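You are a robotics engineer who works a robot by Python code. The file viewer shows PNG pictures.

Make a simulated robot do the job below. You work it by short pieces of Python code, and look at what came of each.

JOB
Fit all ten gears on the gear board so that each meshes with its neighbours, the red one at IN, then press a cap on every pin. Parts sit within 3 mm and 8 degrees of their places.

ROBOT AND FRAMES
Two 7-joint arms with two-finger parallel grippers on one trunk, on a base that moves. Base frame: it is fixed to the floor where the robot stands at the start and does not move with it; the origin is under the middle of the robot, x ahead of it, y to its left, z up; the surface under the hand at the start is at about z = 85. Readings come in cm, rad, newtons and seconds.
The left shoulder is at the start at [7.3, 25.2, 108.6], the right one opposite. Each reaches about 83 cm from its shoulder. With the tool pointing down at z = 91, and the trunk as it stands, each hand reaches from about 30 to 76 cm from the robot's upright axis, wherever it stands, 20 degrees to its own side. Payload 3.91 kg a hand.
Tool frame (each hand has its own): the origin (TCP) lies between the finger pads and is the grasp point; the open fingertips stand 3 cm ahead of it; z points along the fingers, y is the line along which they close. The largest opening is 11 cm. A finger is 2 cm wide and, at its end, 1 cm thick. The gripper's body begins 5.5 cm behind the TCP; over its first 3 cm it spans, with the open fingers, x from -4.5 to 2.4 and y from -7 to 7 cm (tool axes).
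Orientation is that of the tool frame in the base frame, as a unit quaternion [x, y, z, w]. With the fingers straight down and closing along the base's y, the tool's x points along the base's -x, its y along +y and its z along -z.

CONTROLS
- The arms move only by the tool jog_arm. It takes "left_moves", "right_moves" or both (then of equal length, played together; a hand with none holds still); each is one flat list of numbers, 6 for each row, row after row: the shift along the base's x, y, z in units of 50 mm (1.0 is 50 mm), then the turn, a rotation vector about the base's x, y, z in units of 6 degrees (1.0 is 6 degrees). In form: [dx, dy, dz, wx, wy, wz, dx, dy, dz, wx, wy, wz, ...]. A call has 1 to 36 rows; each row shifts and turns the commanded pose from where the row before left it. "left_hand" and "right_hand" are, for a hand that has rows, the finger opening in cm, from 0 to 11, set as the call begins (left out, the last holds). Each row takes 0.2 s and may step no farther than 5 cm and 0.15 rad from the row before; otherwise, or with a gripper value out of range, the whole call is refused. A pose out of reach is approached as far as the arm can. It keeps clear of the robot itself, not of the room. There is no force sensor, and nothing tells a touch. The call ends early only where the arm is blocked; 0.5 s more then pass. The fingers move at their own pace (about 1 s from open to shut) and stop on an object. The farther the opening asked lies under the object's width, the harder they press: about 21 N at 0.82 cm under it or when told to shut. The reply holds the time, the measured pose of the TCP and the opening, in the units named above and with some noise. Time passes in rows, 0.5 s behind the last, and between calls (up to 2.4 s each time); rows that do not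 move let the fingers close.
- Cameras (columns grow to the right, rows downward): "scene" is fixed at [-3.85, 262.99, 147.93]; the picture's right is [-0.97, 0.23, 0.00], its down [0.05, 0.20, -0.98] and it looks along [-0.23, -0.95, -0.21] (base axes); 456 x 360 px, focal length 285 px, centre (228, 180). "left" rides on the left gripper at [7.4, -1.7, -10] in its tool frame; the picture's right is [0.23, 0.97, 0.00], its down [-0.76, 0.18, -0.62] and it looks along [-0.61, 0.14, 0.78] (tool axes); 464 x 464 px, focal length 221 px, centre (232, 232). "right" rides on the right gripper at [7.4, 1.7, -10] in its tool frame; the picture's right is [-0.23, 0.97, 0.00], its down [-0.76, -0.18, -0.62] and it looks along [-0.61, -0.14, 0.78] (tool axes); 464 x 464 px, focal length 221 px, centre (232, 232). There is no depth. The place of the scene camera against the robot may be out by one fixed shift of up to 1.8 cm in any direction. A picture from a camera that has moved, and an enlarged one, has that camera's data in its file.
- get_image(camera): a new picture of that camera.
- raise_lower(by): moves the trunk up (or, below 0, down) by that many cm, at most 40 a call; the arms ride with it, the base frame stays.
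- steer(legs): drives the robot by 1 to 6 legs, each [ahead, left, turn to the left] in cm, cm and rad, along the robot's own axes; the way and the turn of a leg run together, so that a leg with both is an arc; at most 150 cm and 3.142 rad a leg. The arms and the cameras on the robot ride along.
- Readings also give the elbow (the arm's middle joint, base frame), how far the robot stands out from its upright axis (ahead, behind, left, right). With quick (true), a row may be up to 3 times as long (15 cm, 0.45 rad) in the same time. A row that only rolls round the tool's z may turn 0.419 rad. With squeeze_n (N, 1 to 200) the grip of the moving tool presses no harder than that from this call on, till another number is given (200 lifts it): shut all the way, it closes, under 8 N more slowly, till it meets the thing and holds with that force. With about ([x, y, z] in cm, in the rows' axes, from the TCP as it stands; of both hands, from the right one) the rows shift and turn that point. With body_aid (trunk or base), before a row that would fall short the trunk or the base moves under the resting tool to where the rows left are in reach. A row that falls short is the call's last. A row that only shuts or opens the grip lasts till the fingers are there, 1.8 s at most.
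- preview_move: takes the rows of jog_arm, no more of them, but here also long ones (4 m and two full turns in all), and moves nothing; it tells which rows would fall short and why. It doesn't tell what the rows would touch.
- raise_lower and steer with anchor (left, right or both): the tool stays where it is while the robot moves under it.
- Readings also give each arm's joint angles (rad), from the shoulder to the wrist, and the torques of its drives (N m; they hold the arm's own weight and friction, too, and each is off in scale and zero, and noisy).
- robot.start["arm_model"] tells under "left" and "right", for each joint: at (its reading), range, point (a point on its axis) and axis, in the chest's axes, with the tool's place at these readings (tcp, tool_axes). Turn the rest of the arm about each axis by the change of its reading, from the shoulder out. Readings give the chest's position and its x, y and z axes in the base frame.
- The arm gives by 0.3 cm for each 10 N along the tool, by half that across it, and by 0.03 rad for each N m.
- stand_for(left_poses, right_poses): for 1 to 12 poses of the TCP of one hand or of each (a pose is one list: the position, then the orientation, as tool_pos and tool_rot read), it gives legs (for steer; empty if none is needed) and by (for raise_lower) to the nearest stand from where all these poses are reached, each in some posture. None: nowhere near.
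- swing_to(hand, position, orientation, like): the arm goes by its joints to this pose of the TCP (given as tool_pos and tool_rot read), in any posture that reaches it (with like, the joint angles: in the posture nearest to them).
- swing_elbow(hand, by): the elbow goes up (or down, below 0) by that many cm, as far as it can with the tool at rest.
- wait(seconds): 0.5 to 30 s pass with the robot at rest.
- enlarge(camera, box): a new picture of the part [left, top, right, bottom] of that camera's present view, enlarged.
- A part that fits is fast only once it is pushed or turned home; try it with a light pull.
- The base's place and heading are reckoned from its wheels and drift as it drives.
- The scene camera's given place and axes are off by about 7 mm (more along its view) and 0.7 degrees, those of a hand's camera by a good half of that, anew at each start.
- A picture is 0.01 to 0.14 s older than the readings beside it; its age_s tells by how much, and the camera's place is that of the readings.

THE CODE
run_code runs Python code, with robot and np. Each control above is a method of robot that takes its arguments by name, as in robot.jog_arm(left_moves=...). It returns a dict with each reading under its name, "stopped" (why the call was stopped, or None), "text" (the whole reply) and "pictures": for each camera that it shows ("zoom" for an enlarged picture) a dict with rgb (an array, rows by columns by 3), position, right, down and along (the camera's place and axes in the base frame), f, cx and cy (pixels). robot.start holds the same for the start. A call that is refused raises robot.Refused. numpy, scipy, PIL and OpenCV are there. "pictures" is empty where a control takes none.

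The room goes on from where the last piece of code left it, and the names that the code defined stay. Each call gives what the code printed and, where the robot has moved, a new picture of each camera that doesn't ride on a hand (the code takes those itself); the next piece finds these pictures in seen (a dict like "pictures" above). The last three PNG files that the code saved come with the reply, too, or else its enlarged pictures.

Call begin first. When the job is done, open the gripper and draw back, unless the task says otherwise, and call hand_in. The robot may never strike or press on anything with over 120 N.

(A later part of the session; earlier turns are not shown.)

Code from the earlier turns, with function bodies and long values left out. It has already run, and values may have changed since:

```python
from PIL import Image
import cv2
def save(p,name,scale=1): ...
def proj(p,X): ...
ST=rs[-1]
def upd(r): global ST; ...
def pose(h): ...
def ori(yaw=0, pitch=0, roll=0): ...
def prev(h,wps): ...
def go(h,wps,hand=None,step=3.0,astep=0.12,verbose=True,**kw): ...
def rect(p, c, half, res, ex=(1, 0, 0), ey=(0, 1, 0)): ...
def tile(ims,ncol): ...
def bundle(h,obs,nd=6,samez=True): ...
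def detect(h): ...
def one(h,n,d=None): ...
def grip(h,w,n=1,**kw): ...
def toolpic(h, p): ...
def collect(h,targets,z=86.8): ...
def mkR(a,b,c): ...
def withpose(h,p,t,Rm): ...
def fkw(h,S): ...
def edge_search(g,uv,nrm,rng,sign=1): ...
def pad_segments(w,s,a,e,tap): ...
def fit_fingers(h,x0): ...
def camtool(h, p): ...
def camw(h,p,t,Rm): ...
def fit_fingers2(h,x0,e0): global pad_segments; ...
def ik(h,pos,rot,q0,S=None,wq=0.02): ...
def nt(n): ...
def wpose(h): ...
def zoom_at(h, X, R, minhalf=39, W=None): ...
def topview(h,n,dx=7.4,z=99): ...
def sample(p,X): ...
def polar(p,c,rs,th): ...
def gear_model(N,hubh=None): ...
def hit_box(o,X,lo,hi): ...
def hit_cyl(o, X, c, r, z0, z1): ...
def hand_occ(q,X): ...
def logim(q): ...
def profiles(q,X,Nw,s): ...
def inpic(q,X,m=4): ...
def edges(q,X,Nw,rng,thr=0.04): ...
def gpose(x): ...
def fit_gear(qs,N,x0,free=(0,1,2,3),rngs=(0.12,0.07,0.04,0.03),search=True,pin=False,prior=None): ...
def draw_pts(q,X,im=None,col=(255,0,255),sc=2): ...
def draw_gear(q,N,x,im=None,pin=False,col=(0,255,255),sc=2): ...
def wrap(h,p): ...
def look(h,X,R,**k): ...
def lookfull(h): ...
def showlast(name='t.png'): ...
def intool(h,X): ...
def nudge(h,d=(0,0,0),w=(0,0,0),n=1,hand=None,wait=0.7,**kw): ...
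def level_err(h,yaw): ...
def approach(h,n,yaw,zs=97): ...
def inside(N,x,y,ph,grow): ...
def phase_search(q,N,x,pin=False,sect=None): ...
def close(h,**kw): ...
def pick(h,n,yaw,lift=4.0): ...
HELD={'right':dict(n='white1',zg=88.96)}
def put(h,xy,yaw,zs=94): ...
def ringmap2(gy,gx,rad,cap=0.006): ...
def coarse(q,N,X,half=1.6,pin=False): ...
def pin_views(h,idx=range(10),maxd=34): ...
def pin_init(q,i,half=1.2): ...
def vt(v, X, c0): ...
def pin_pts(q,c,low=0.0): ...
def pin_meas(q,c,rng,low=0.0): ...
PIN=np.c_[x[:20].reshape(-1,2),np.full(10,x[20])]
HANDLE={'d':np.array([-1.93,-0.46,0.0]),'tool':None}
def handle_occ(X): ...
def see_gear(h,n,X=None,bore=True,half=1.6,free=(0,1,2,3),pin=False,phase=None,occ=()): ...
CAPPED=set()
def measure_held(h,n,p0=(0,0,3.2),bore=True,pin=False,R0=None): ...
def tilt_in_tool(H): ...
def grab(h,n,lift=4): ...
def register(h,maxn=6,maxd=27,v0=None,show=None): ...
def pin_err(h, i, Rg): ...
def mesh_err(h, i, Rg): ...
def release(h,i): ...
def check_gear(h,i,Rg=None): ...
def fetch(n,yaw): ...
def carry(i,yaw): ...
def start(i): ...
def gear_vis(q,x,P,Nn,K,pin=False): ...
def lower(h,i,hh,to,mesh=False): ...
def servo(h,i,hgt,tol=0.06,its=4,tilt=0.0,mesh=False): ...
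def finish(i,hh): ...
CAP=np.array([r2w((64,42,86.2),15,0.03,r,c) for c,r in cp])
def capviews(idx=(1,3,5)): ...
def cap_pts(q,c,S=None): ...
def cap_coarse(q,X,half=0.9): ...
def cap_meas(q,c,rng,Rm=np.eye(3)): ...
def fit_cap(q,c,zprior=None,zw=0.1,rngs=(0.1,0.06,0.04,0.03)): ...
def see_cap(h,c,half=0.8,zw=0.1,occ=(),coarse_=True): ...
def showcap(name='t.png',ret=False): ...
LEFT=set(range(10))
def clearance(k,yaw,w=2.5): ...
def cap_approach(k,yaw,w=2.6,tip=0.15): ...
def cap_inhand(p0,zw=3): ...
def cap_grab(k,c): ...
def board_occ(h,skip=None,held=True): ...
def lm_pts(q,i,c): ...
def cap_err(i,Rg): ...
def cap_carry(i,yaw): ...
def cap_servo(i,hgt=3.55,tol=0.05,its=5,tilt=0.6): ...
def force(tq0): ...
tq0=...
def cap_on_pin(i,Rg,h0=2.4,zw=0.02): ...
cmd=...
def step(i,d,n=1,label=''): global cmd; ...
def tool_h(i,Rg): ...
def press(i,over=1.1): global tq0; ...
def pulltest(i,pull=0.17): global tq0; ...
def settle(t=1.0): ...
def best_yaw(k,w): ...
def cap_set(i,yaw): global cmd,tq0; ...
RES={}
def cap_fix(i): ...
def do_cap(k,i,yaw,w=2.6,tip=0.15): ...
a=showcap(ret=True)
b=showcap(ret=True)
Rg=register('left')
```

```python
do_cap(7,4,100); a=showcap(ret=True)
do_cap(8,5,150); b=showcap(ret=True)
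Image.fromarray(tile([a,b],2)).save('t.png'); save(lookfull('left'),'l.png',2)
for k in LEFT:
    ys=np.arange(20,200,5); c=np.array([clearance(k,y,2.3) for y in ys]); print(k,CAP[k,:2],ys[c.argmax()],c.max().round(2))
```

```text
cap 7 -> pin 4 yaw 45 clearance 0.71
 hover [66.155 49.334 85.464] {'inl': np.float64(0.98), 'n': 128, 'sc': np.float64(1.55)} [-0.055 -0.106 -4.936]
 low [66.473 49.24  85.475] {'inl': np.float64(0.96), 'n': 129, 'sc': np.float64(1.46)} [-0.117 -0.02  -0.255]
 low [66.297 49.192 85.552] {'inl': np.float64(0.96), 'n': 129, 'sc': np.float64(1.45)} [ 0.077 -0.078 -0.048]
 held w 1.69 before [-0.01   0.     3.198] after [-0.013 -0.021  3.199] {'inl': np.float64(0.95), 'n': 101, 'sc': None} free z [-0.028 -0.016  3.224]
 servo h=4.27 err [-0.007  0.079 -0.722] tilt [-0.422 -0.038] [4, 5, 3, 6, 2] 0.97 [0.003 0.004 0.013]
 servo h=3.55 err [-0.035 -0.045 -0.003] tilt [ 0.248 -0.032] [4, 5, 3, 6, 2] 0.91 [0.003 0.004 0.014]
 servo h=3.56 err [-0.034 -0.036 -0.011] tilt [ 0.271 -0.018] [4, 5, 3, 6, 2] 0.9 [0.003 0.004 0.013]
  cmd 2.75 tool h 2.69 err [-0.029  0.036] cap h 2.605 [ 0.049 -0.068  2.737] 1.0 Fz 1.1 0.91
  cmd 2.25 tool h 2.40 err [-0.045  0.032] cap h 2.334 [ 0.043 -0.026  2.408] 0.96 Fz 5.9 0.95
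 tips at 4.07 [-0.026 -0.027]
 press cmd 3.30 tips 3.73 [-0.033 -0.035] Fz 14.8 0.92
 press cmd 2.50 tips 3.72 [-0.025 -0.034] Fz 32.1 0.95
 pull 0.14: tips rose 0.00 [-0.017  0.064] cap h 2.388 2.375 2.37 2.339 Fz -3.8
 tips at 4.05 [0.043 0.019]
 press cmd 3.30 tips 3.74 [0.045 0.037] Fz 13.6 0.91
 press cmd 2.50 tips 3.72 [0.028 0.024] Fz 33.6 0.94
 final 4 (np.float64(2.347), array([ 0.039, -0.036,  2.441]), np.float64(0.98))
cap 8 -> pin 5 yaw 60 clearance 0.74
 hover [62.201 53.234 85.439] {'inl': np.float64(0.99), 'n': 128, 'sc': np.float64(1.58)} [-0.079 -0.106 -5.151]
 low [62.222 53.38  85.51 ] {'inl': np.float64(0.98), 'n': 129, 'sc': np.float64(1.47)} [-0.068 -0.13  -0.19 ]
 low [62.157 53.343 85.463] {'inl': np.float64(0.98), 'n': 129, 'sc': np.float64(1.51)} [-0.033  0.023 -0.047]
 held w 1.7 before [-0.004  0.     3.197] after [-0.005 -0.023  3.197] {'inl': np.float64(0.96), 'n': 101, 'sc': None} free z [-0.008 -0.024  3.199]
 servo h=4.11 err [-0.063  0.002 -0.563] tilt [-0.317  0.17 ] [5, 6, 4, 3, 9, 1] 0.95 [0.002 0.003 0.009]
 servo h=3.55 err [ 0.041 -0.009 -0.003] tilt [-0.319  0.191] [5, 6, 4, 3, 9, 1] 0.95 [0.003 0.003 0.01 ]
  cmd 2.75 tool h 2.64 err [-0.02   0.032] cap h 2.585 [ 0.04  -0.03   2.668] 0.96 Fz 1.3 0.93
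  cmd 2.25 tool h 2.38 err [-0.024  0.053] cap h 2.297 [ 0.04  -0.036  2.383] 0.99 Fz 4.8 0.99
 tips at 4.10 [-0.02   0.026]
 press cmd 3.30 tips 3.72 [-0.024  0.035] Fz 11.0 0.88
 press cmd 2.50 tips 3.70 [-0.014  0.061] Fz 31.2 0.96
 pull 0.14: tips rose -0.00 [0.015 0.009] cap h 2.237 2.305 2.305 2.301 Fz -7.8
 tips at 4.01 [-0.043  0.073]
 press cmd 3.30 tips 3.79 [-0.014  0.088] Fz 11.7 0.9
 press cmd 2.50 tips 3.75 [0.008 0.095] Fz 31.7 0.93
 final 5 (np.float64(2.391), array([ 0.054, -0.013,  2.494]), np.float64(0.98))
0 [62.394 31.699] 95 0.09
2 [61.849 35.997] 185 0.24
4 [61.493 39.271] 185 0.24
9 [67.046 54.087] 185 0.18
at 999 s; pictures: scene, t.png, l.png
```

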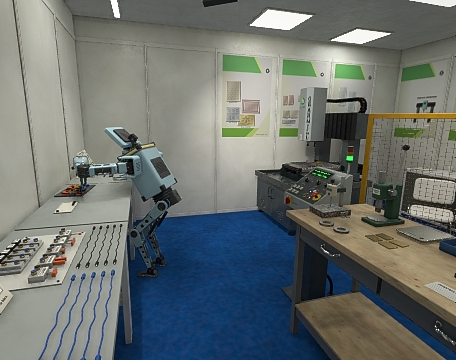

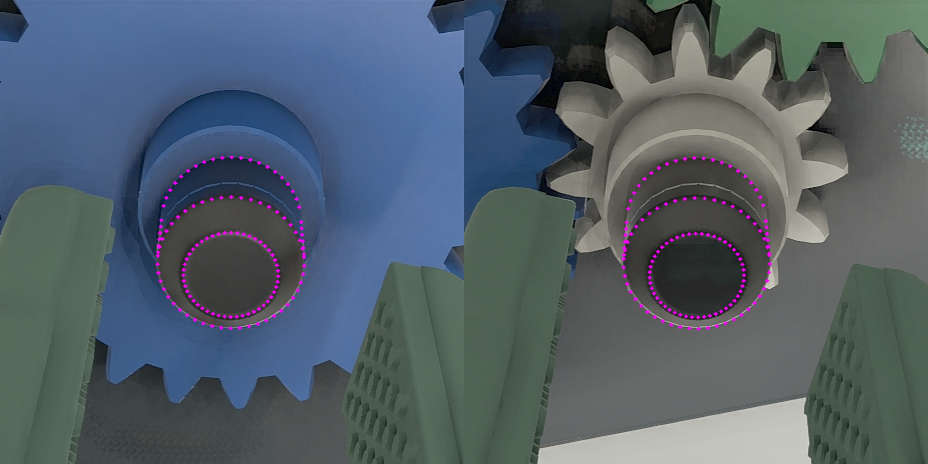

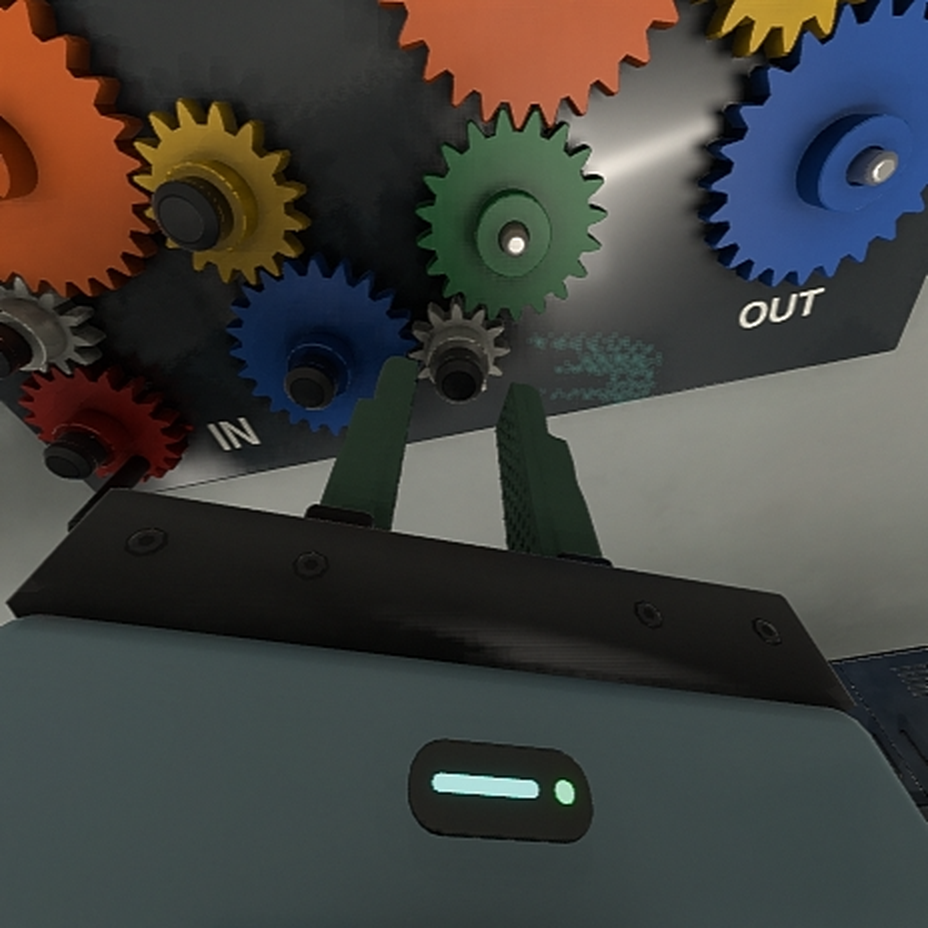

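```python
do_cap(4,6,90,w=2.3); a=showcap(ret=True)
do_cap(2,7,20,w=2.5); b=showcap(ret=True)
Image.fromarray(tile([a,b],2)).save('t.png'); save(lookfull('left'),'l.png',2)
```

```text
cap 4 -> pin 6 yaw 185 clearance 0.24
 hover [61.47  39.24  85.534] {'inl': np.float64(0.94), 'n': 128, 'sc': np.float64(1.54)} [ 0.03   0.06  -4.956]
 low [61.57  39.45  85.508] {'inl': np.float64(0.91), 'n': 129, 'sc': np.float64(1.5)} [ 0.03   0.07  -0.222]
 low [61.55  39.198 85.509] {'inl': np.float64(0.91), 'n': 129, 'sc': np.float64(1.43)} [ 0.01  -0.022 -0.021]
 held w 1.69 before [0.008 0.    3.171] after [-0.022 -0.016  3.173] {'inl': np.float64(0.9), 'n': 101, 'sc': None} free z [-0.121  0.012  3.347]
 servo h=4.16 err [-0.147 -0.001 -0.609] tilt [-0.089  0.125] [6, 7, 4, 8, 9] 0.97 [0.004 0.004 0.008]
 servo h=3.65 err [ 0.014 -0.022 -0.1  ] tilt [-0.089  0.215] [6, 7, 4, 8, 9] 0.98 [0.005 0.004 0.009]
  cmd 2.75 tool h 2.75 err [0.01  0.103] cap h 2.614 [ 0.006 -0.058  2.71 ] 0.92 Fz 2.8 0.96
  cmd 2.25 tool h 2.48 err [0.011 0.104] cap h 2.34 [-0.002 -0.055  2.429] 0.96 Fz 8.7 0.97
 tips at 3.99 [-0.017 -0.069]
 press cmd 3.30 tips 3.81 [-0.009 -0.045] Fz 10.4 0.9
 press cmd 2.50 tips 3.87 [ 0.043 -0.014] Fz 29.2 0.75
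 pull 0.14: tips rose 0.01 [0.    0.027] cap h 2.334 2.32 2.322 2.34 Fz -3.1
 tips at 4.04 [-0.039  0.02 ]
 press cmd 3.30 tips 3.76 [-0.073 -0.035] Fz 12.5 0.94
 press cmd 2.50 tips 3.75 [-0.075 -0.038] Fz 29.0 0.95
 final 6 (np.float64(2.338), array([ 0.008, -0.093,  2.51 ]), np.float64(0.98))
cap 2 -> pin 7 yaw 180 clearance 0.86
 hover [62.003 36.065 85.69 ] {'inl': np.float64(0.9), 'n': 128, 'sc': np.float64(1.52)} [ 0.273  0.215 -5.   ]
 hover [61.917 36.077 85.658] {'inl': np.float64(0.92), 'n': 128, 'sc': np.float64(1.52)} [-0.023  0.027 -4.982]
 low [61.971 36.01  85.603] {'inl': np.float64(0.91), 'n': 129, 'sc': np.float64(1.53)} [-0.029  0.02  -0.257]
 low [62.002 36.13  85.523] {'inl': np.float64(0.94), 'n': 129, 'sc': np.float64(1.5)} [-0.028  0.03   0.003]
 held w 1.67 before [-0.028  0.     3.147] after [-0.062 -0.018  3.15 ] {'inl': np.float64(0.88), 'n': 94, 'sc': None} free z [-0.171  0.013  3.339]
 servo h=4.02 err [-0.085 -0.258 -0.473] tilt [-0.246  0.073] [7, 8, 6, 3, 5, 4] 0.71 [0.004 0.005 0.016]
 servo h=3.63 err [-0.021  0.014 -0.083] tilt [-0.098  0.274] [7, 8, 6, 3, 5, 4] 0.9 [0.003 0.003 0.011]
  cmd 2.75 tool h 2.83 err [0.096 0.047] cap h 2.663 [-0.062 -0.06   2.795] 0.97 Fz -0.1 0.82
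  cmd 2.25 tool h 2.49 err [0.088 0.06 ] cap h 2.338 [-0.052 -0.06   2.454] 0.98 Fz 3.9 0.89
 tips at 4.13 [-0.021 -0.063]
 press cmd 3.30 tips 3.65 [-0.081 -0.013] Fz 11.7 0.74
 press cmd 2.50 tips 3.74 [-0.042 -0.004] Fz 29.3 0.88
 pull 0.14: tips rose -0.00 [0.024 0.016] cap h 2.356 2.32 2.313 2.288 Fz -3.6
 tips at 4.13 [ 0.013 -0.048]
 press cmd 3.30 tips 3.75 [ 0.029 -0.044] Fz 11.6 0.81
 press cmd 2.50 tips 3.76 [ 0.021 -0.036] Fz 26.7 0.84
 final 7 (np.float64(2.315), array([-0.082, -0.073,  2.522]), np.float64(0.93))
at 1111 s; pictures: scene, t.png, l.png
```

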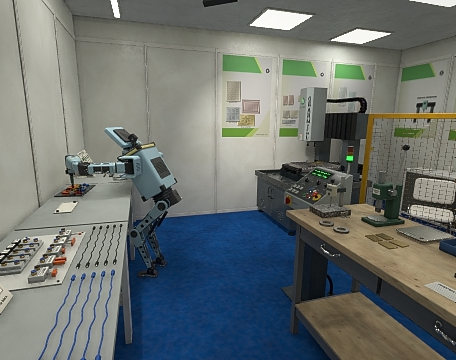

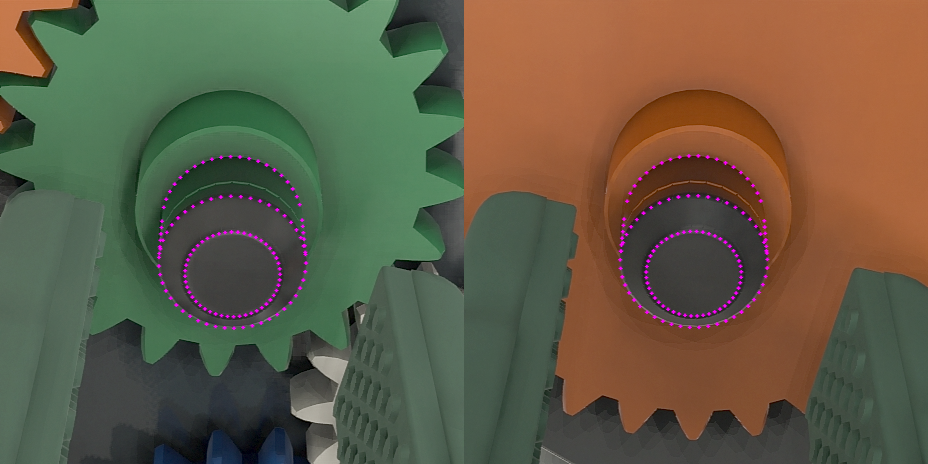

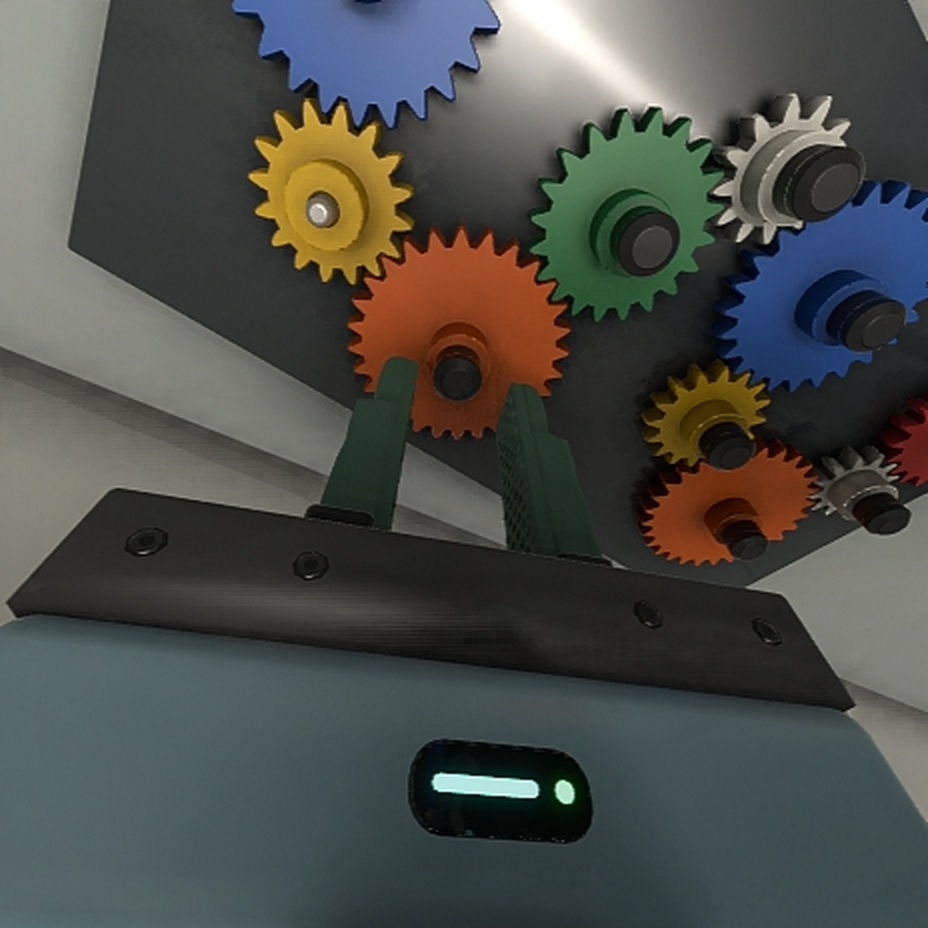

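```python
do_cap(0,8,-15,w=2.3,tip=0.4); a=showcap(ret=True)
go('left',[((*pose('left')[0][:2],97.5),None),((66,10,98),ori(60))],verbose=False)
do_cap(9,9,140,w=2.3,tip=0.4); b=showcap(ret=True)
Image.fromarray(tile([a,b],2)).save('t.png'); save(lookfull('left'),'l.png',2)
```

```text
cap 0 -> pin 8 yaw 95 clearance 0.09
 hover [62.389 31.835 85.412] {'inl': np.float64(0.98), 'n': 128, 'sc': np.float64(1.58)} [-0.051 -0.005 -5.068]
 low [62.352 31.691 85.469] {'inl': np.float64(0.99), 'n': 128, 'sc': np.float64(1.5)} [-0.018 -0.059 -0.291]
 low [62.441 31.697 85.559] {'inl': np.float64(0.98), 'n': 129, 'sc': np.float64(1.5)} [-0.009 -0.073  0.029]
 held w 1.7 before [0.072 0.    3.371] after [ 0.052 -0.023  3.373] {'inl': np.float64(0.95), 'n': 103, 'sc': None} free z [ 0.009 -0.011  3.45 ]
 servo h=3.94 err [-0.008 -0.015 -0.388] tilt [ 0.114 -0.374] [8, 9, 7, 6, 5, 3] 0.88 [0.004 0.003 0.012]
 servo h=3.43 err [-0.034  0.013  0.124] tilt [-0.502  0.308] [8, 9, 7, 6, 5] 0.85 [0.006 0.004 0.022]
  cmd 2.75 tool h 2.85 err [0.055 0.007] cap h 2.707 [-0.075  0.008  2.832] 0.97 Fz 0.1 0.86
  cmd 2.25 tool h 2.42 err [0.057 0.008] cap h 2.321 [-0.039  0.004  2.384] 1.0 Fz 1.3 0.92
 tips at 3.96 [-0.082 -0.001]
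 press cmd 3.30 tips 3.75 [-0.027  0.059] Fz 7.1 0.77
 press cmd 2.50 tips 3.74 [-0.004  0.067] Fz 25.5 0.82
 pull 0.14: tips rose 0.01 [-0.009 -0.017] cap h 2.28 2.289 2.295 2.344 Fz -2.3
 tips at 3.91 [-0.058  0.026]
 press cmd 3.30 tips 3.75 [0.015 0.069] Fz 8.1 0.88
 press cmd 2.50 tips 3.75 [0.046 0.07 ] Fz 25.9 0.88
 final 8 (np.float64(2.272), array([-0.122,  0.02 ,  2.498]), np.float64(0.98))
cap 9 -> pin 9 yaw 185 clearance 0.18
 hover [67.355 54.271 85.589] {'inl': np.float64(0.9), 'n': 128, 'sc': np.float64(1.41)} [ 0.015 -0.099 -5.141]
 low [67.192 54.159 85.493] {'inl': np.float64(0.88), 'n': 128, 'sc': np.float64(1.47)} [ 0.012 -0.001 -0.237]
 low [67.226 54.144 85.637] {'inl': np.float64(0.93), 'n': 128, 'sc': np.float64(1.44)} [ 0.016 -0.066 -0.013]
 held w 1.71 before [0.017 0.    3.413] after [-0.01  -0.029  3.415] {'inl': np.float64(0.96), 'n': 103, 'sc': None} free z [-0.089 -0.006  3.56 ]
 servo h=3.95 err [-0.176 -0.162 -0.401] tilt [ 0.381 -0.116] [9, 8, 6, 7] 0.86 [0.006 0.009 0.025]
 servo h=3.55 err [-0.001  0.146 -0.002] tilt [0.276 0.182] [9, 8, 6, 7] 0.87 [0.006 0.009 0.026]
 servo h=3.51 err [ 0.023 -0.023  0.037] tilt [0.337 0.004] [9, 8, 6, 7] 0.87 [0.006 0.01  0.025]
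  cmd 2.75 tool h 2.74 err [-0.05   0.051] cap h 2.625 [ 0.032 -0.035  2.702] 0.95 Fz 3.0 0.86
  cmd 2.25 tool h 2.57 err [-0.122  0.081] cap h 2.365 [ 0.086 -0.065  2.548] 0.97 Fz 9.3 0.87
 tips at 4.14 [-0.    0.04]
 press cmd 3.30 tips 3.77 [-0.051  0.02 ] Fz 14.1 0.84
 press cmd 2.50 tips 3.81 [-0.014  0.018] Fz 32.8 0.84
 pull 0.14: tips rose 0.00 [-0.036  0.048] cap h 2.399 2.349 2.348 2.421 Fz -3.6
 tips at 4.16 [-0.1    0.016]
 press cmd 3.30 tips 3.85 [-0.046  0.097] Fz 14.5 0.83
 press cmd 2.50 tips 3.86 [-0.038  0.105] Fz 33.2 0.87
 final 9 (np.float64(2.435), array([ 0.068, -0.048,  2.593]), np.float64(0.95))
at 1227 s; pictures: scene, t.png, l.png
```

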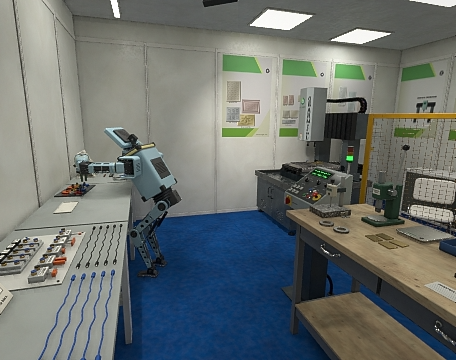

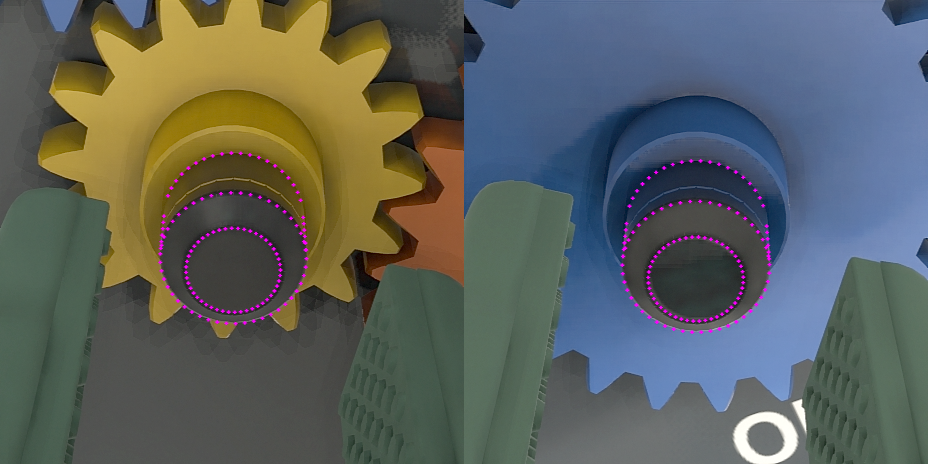

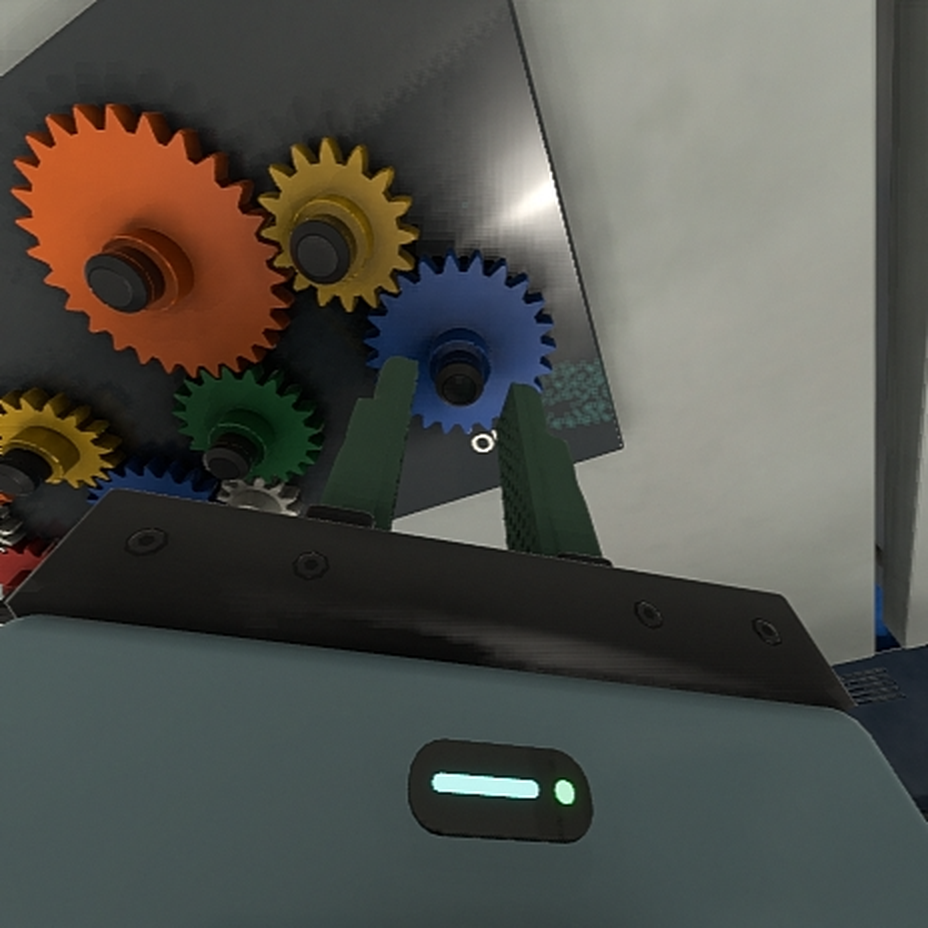

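```python
p,_=pose('left'); go('left',[((p[0],p[1],100),None),((66,-12,101),ori(20))],hand=11,verbose=False)
ims={}
for P,idx in [(((56,-14,96),ori(0,22)),(5,6,7,8,9)),(((56,2,97),ori(0,22)),(0,1,2,3,4))]:
    t=prev('left',[P]); print(t)
    if 'every row' not in t: continue
    go('left',[P],verbose=False); settle(1.2)
    for i in idx:
        q=look('left',PIN[i]+[0,0,2.5],1.5); uv=proj(q,PIN[i]+[0,0,2.2]); sz=int(q['f']*4.6/((PIN[i]-q['position'])@q['along']))
        im=cv2.getRectSubPix(np.ascontiguousarray(q['rgb']).astype(np.uint8),(sz,sz),(float(uv[0]),float(uv[1]))); im=cv2.resize(im,(280,280),interpolation=cv2.INTER_CUBIC)[::-1,::-1]
        ims[i]=np.clip(255*(im/255.)**0.7,0,255).astype(np.uint8)
Image.fromarray(tile([ims[i] for i in sorted(ims)],5)).save('t1.png')
go('left',[((60,-3,104),ori(0)),((72,-6,106),ori(0,-12))],verbose=False); settle(1.2)
q=look('left',(70,-7,88),19); Image.fromarray(rect(q,(70,-7,87.5),20,0.03)[260:1080]).save('t2.png')
Rg=register('left',maxn=10,maxd=40); print('board shift',Rg['v'][:3],np.degrees(Rg['v'][3:]),Rg['used'],Rg['inl'])
```

```text
every row is in reach
every row is in reach
board shift [ 0.004 -0.044 -0.098] [ 0.221  0.175 -0.138] [3, 6, 4, 5, 7, 2, 1, 8, 0, 9] 0.91
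at 1241 s; pictures: scene, t1.png, t2.png
```

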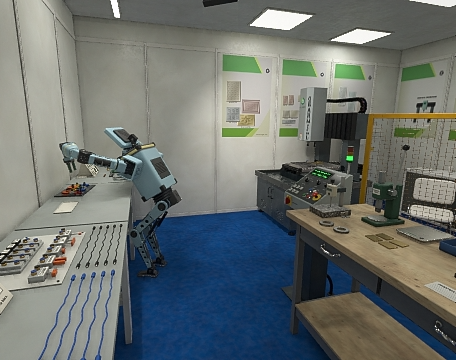

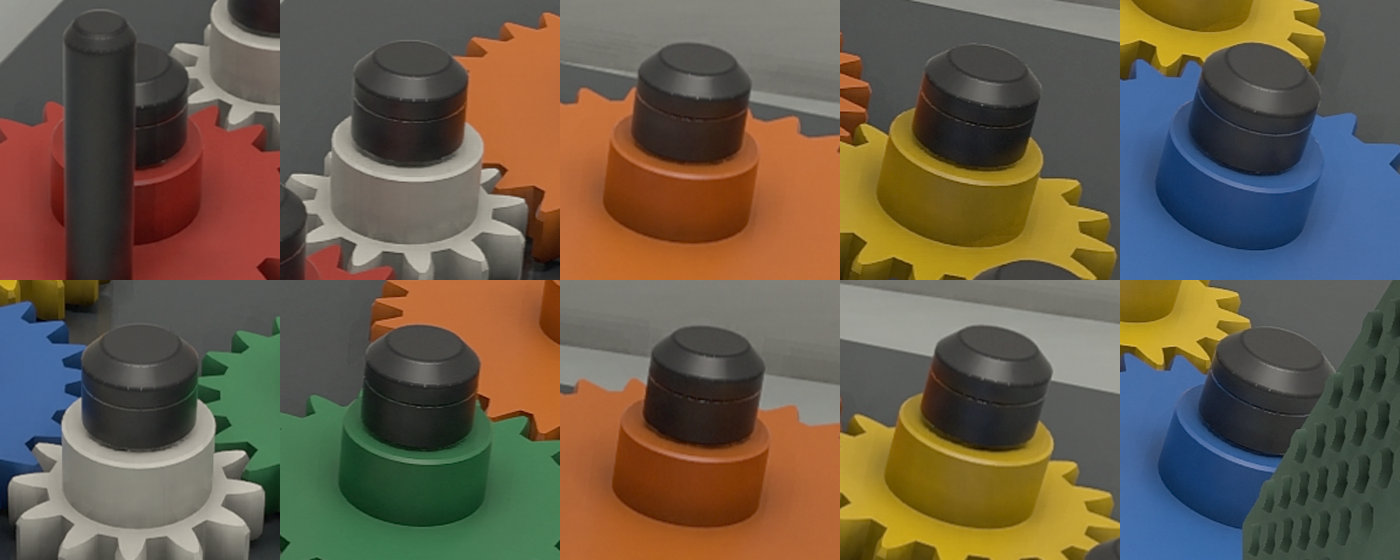

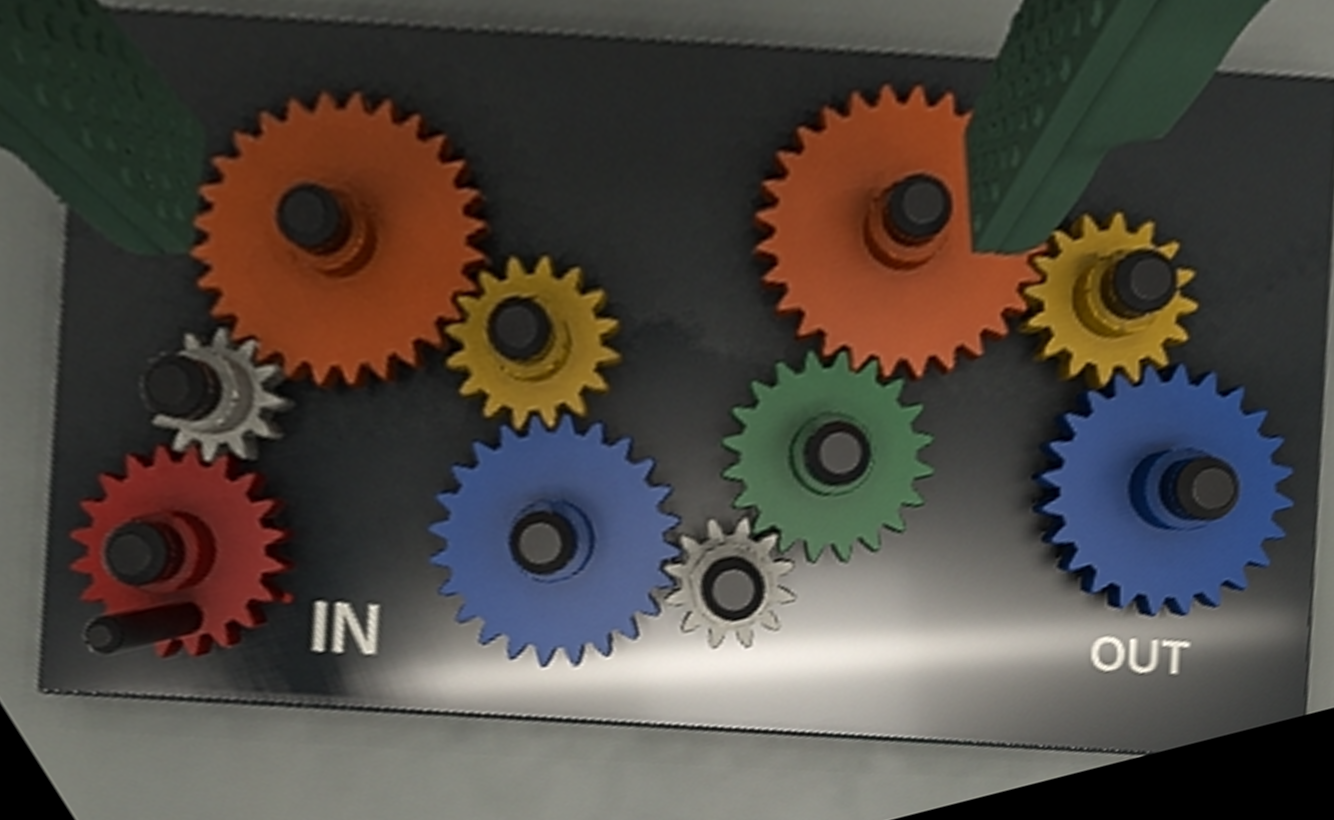

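```python
wps=[((62,15,106),ori(20)),((64,40,104),ori(25))]; print(prev('left',wps)); go('left',wps,hand=11); settle()
save(lookfull('left'),'l.png',2); q=lookfull('left'); Image.fromarray(rect(q,(64,42,86.0),15,0.04)).save('t1.png')
wps=[((50,28,110),ori(20))]; print(prev('left',wps)); go('left',wps,hand=11); grip('right',11); settle()
Z=robot.enlarge(camera='scene',box=[30,140,150,235]); save(Z['pictures']['zoom'],'z.png',2); print(ST['left_grip_width'],ST['right_grip_width'])
```

```text
left hand would fall short: row 3, 4 (row 3: joint 1, 6 at its end (1 is at the shoulder); short by 5.3 cm and 0.017 rad; another posture of the arm reaches the last pose; with body_aid the robot looks for a place from which the rows are in reach)
left at [ 62.61  22.37 105.28] err [ -1.39 -17.63   1.28] rot err [-0.087 -0.137 -3.324] grip 10.99
left hand would fall short: row 1 (row 1: joint 6 at its end (1 is at the shoulder); short by 14.5 cm and 0.035 rad; another posture of the arm reaches the last pose; with body_aid the robot looks for a place from which the rows are in reach)
left at [ 62.47  22.35 105.25] err [12.47 -5.65 -4.75] rot err [ 0.02  -0.113  1.676] grip 10.99
10.99 11.0
at 1247 s; pictures: scene, l.png, t1.png, z.png
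```

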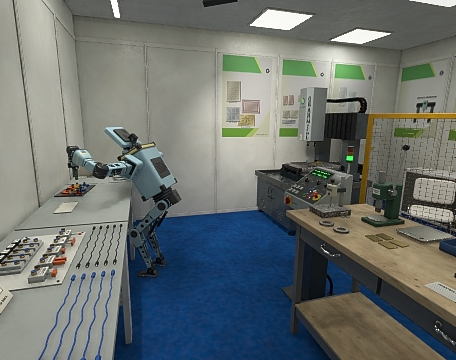

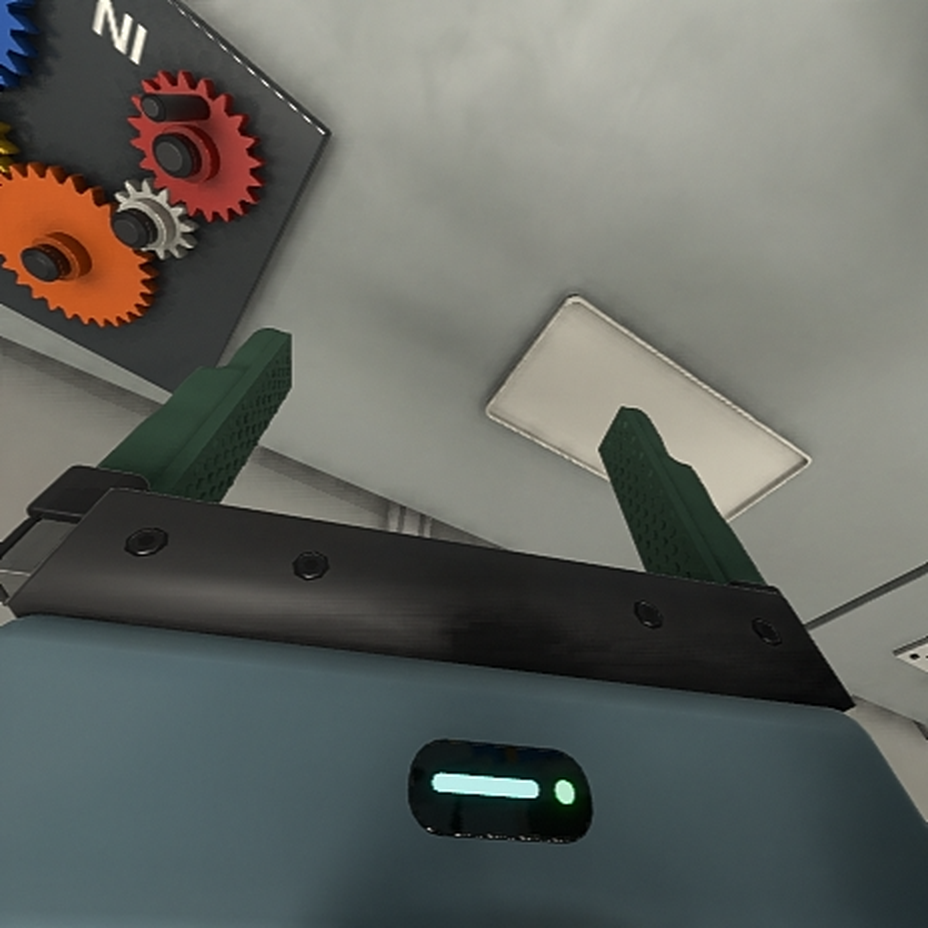

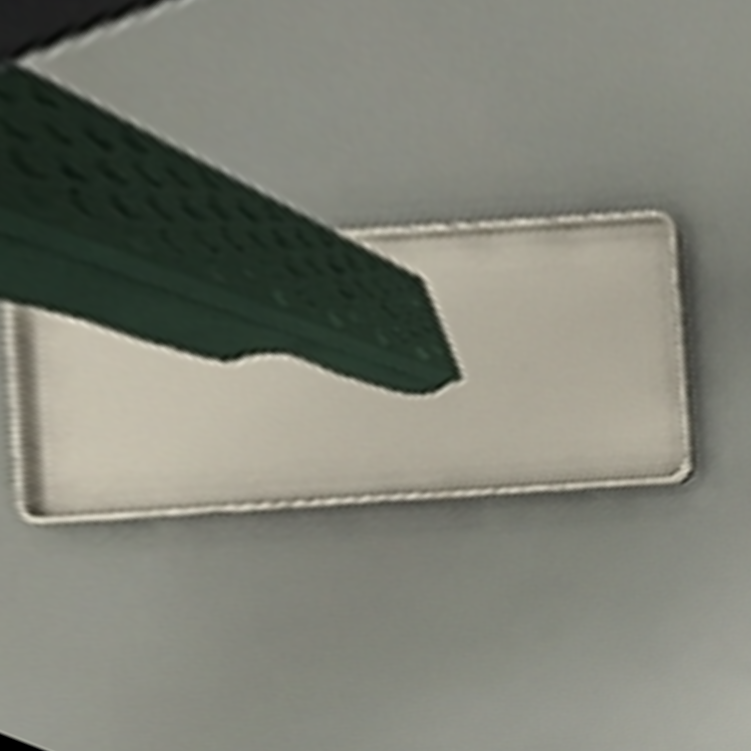

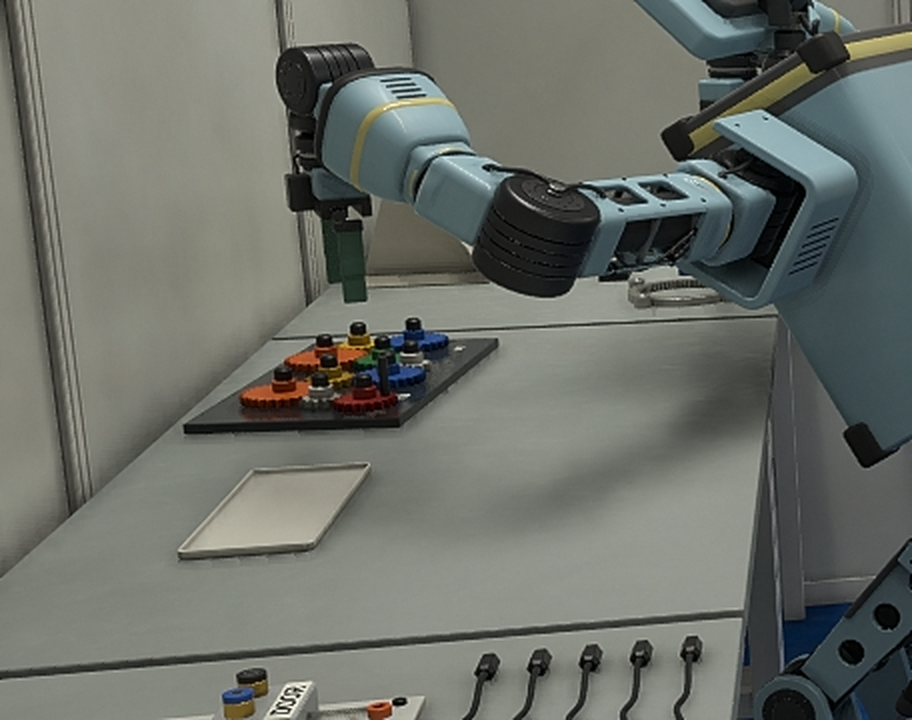

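```python
r=upd(robot.steer(legs=[[-15,0,0]])); settle(); print(r['stopped'],ST['left_tool_pos'],ST['right_tool_pos'],ST['left_grip_width'],ST['right_grip_width'])
Z=robot.enlarge(camera='scene',box=[35,150,135,225]); save(Z['pictures']['zoom'],'z.png',2)
```

```text
None [48.54, 28.08, 105.37] [17.97, -48.92, 106.05] 10.99 11.0
at 1250 s; pictures: scene, z.png
```

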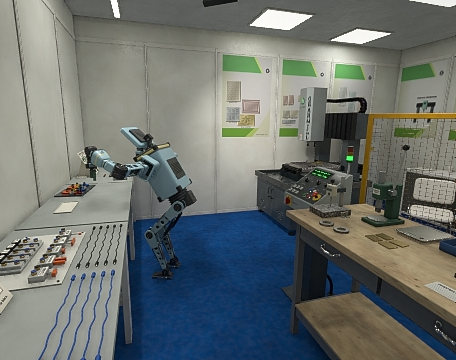

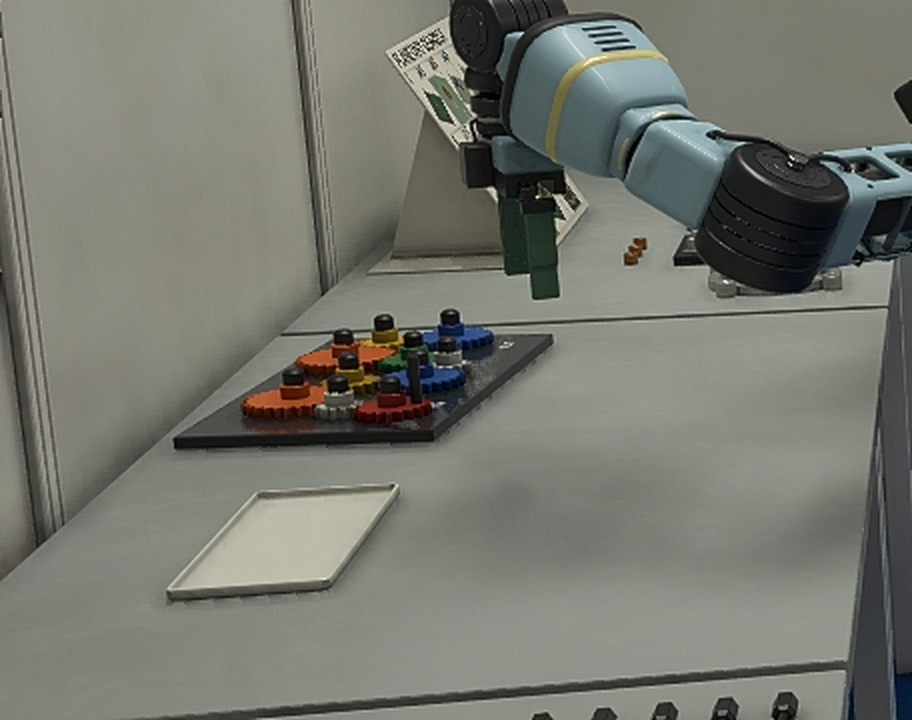

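Request:
hand_in()

```text
Handed in.
```

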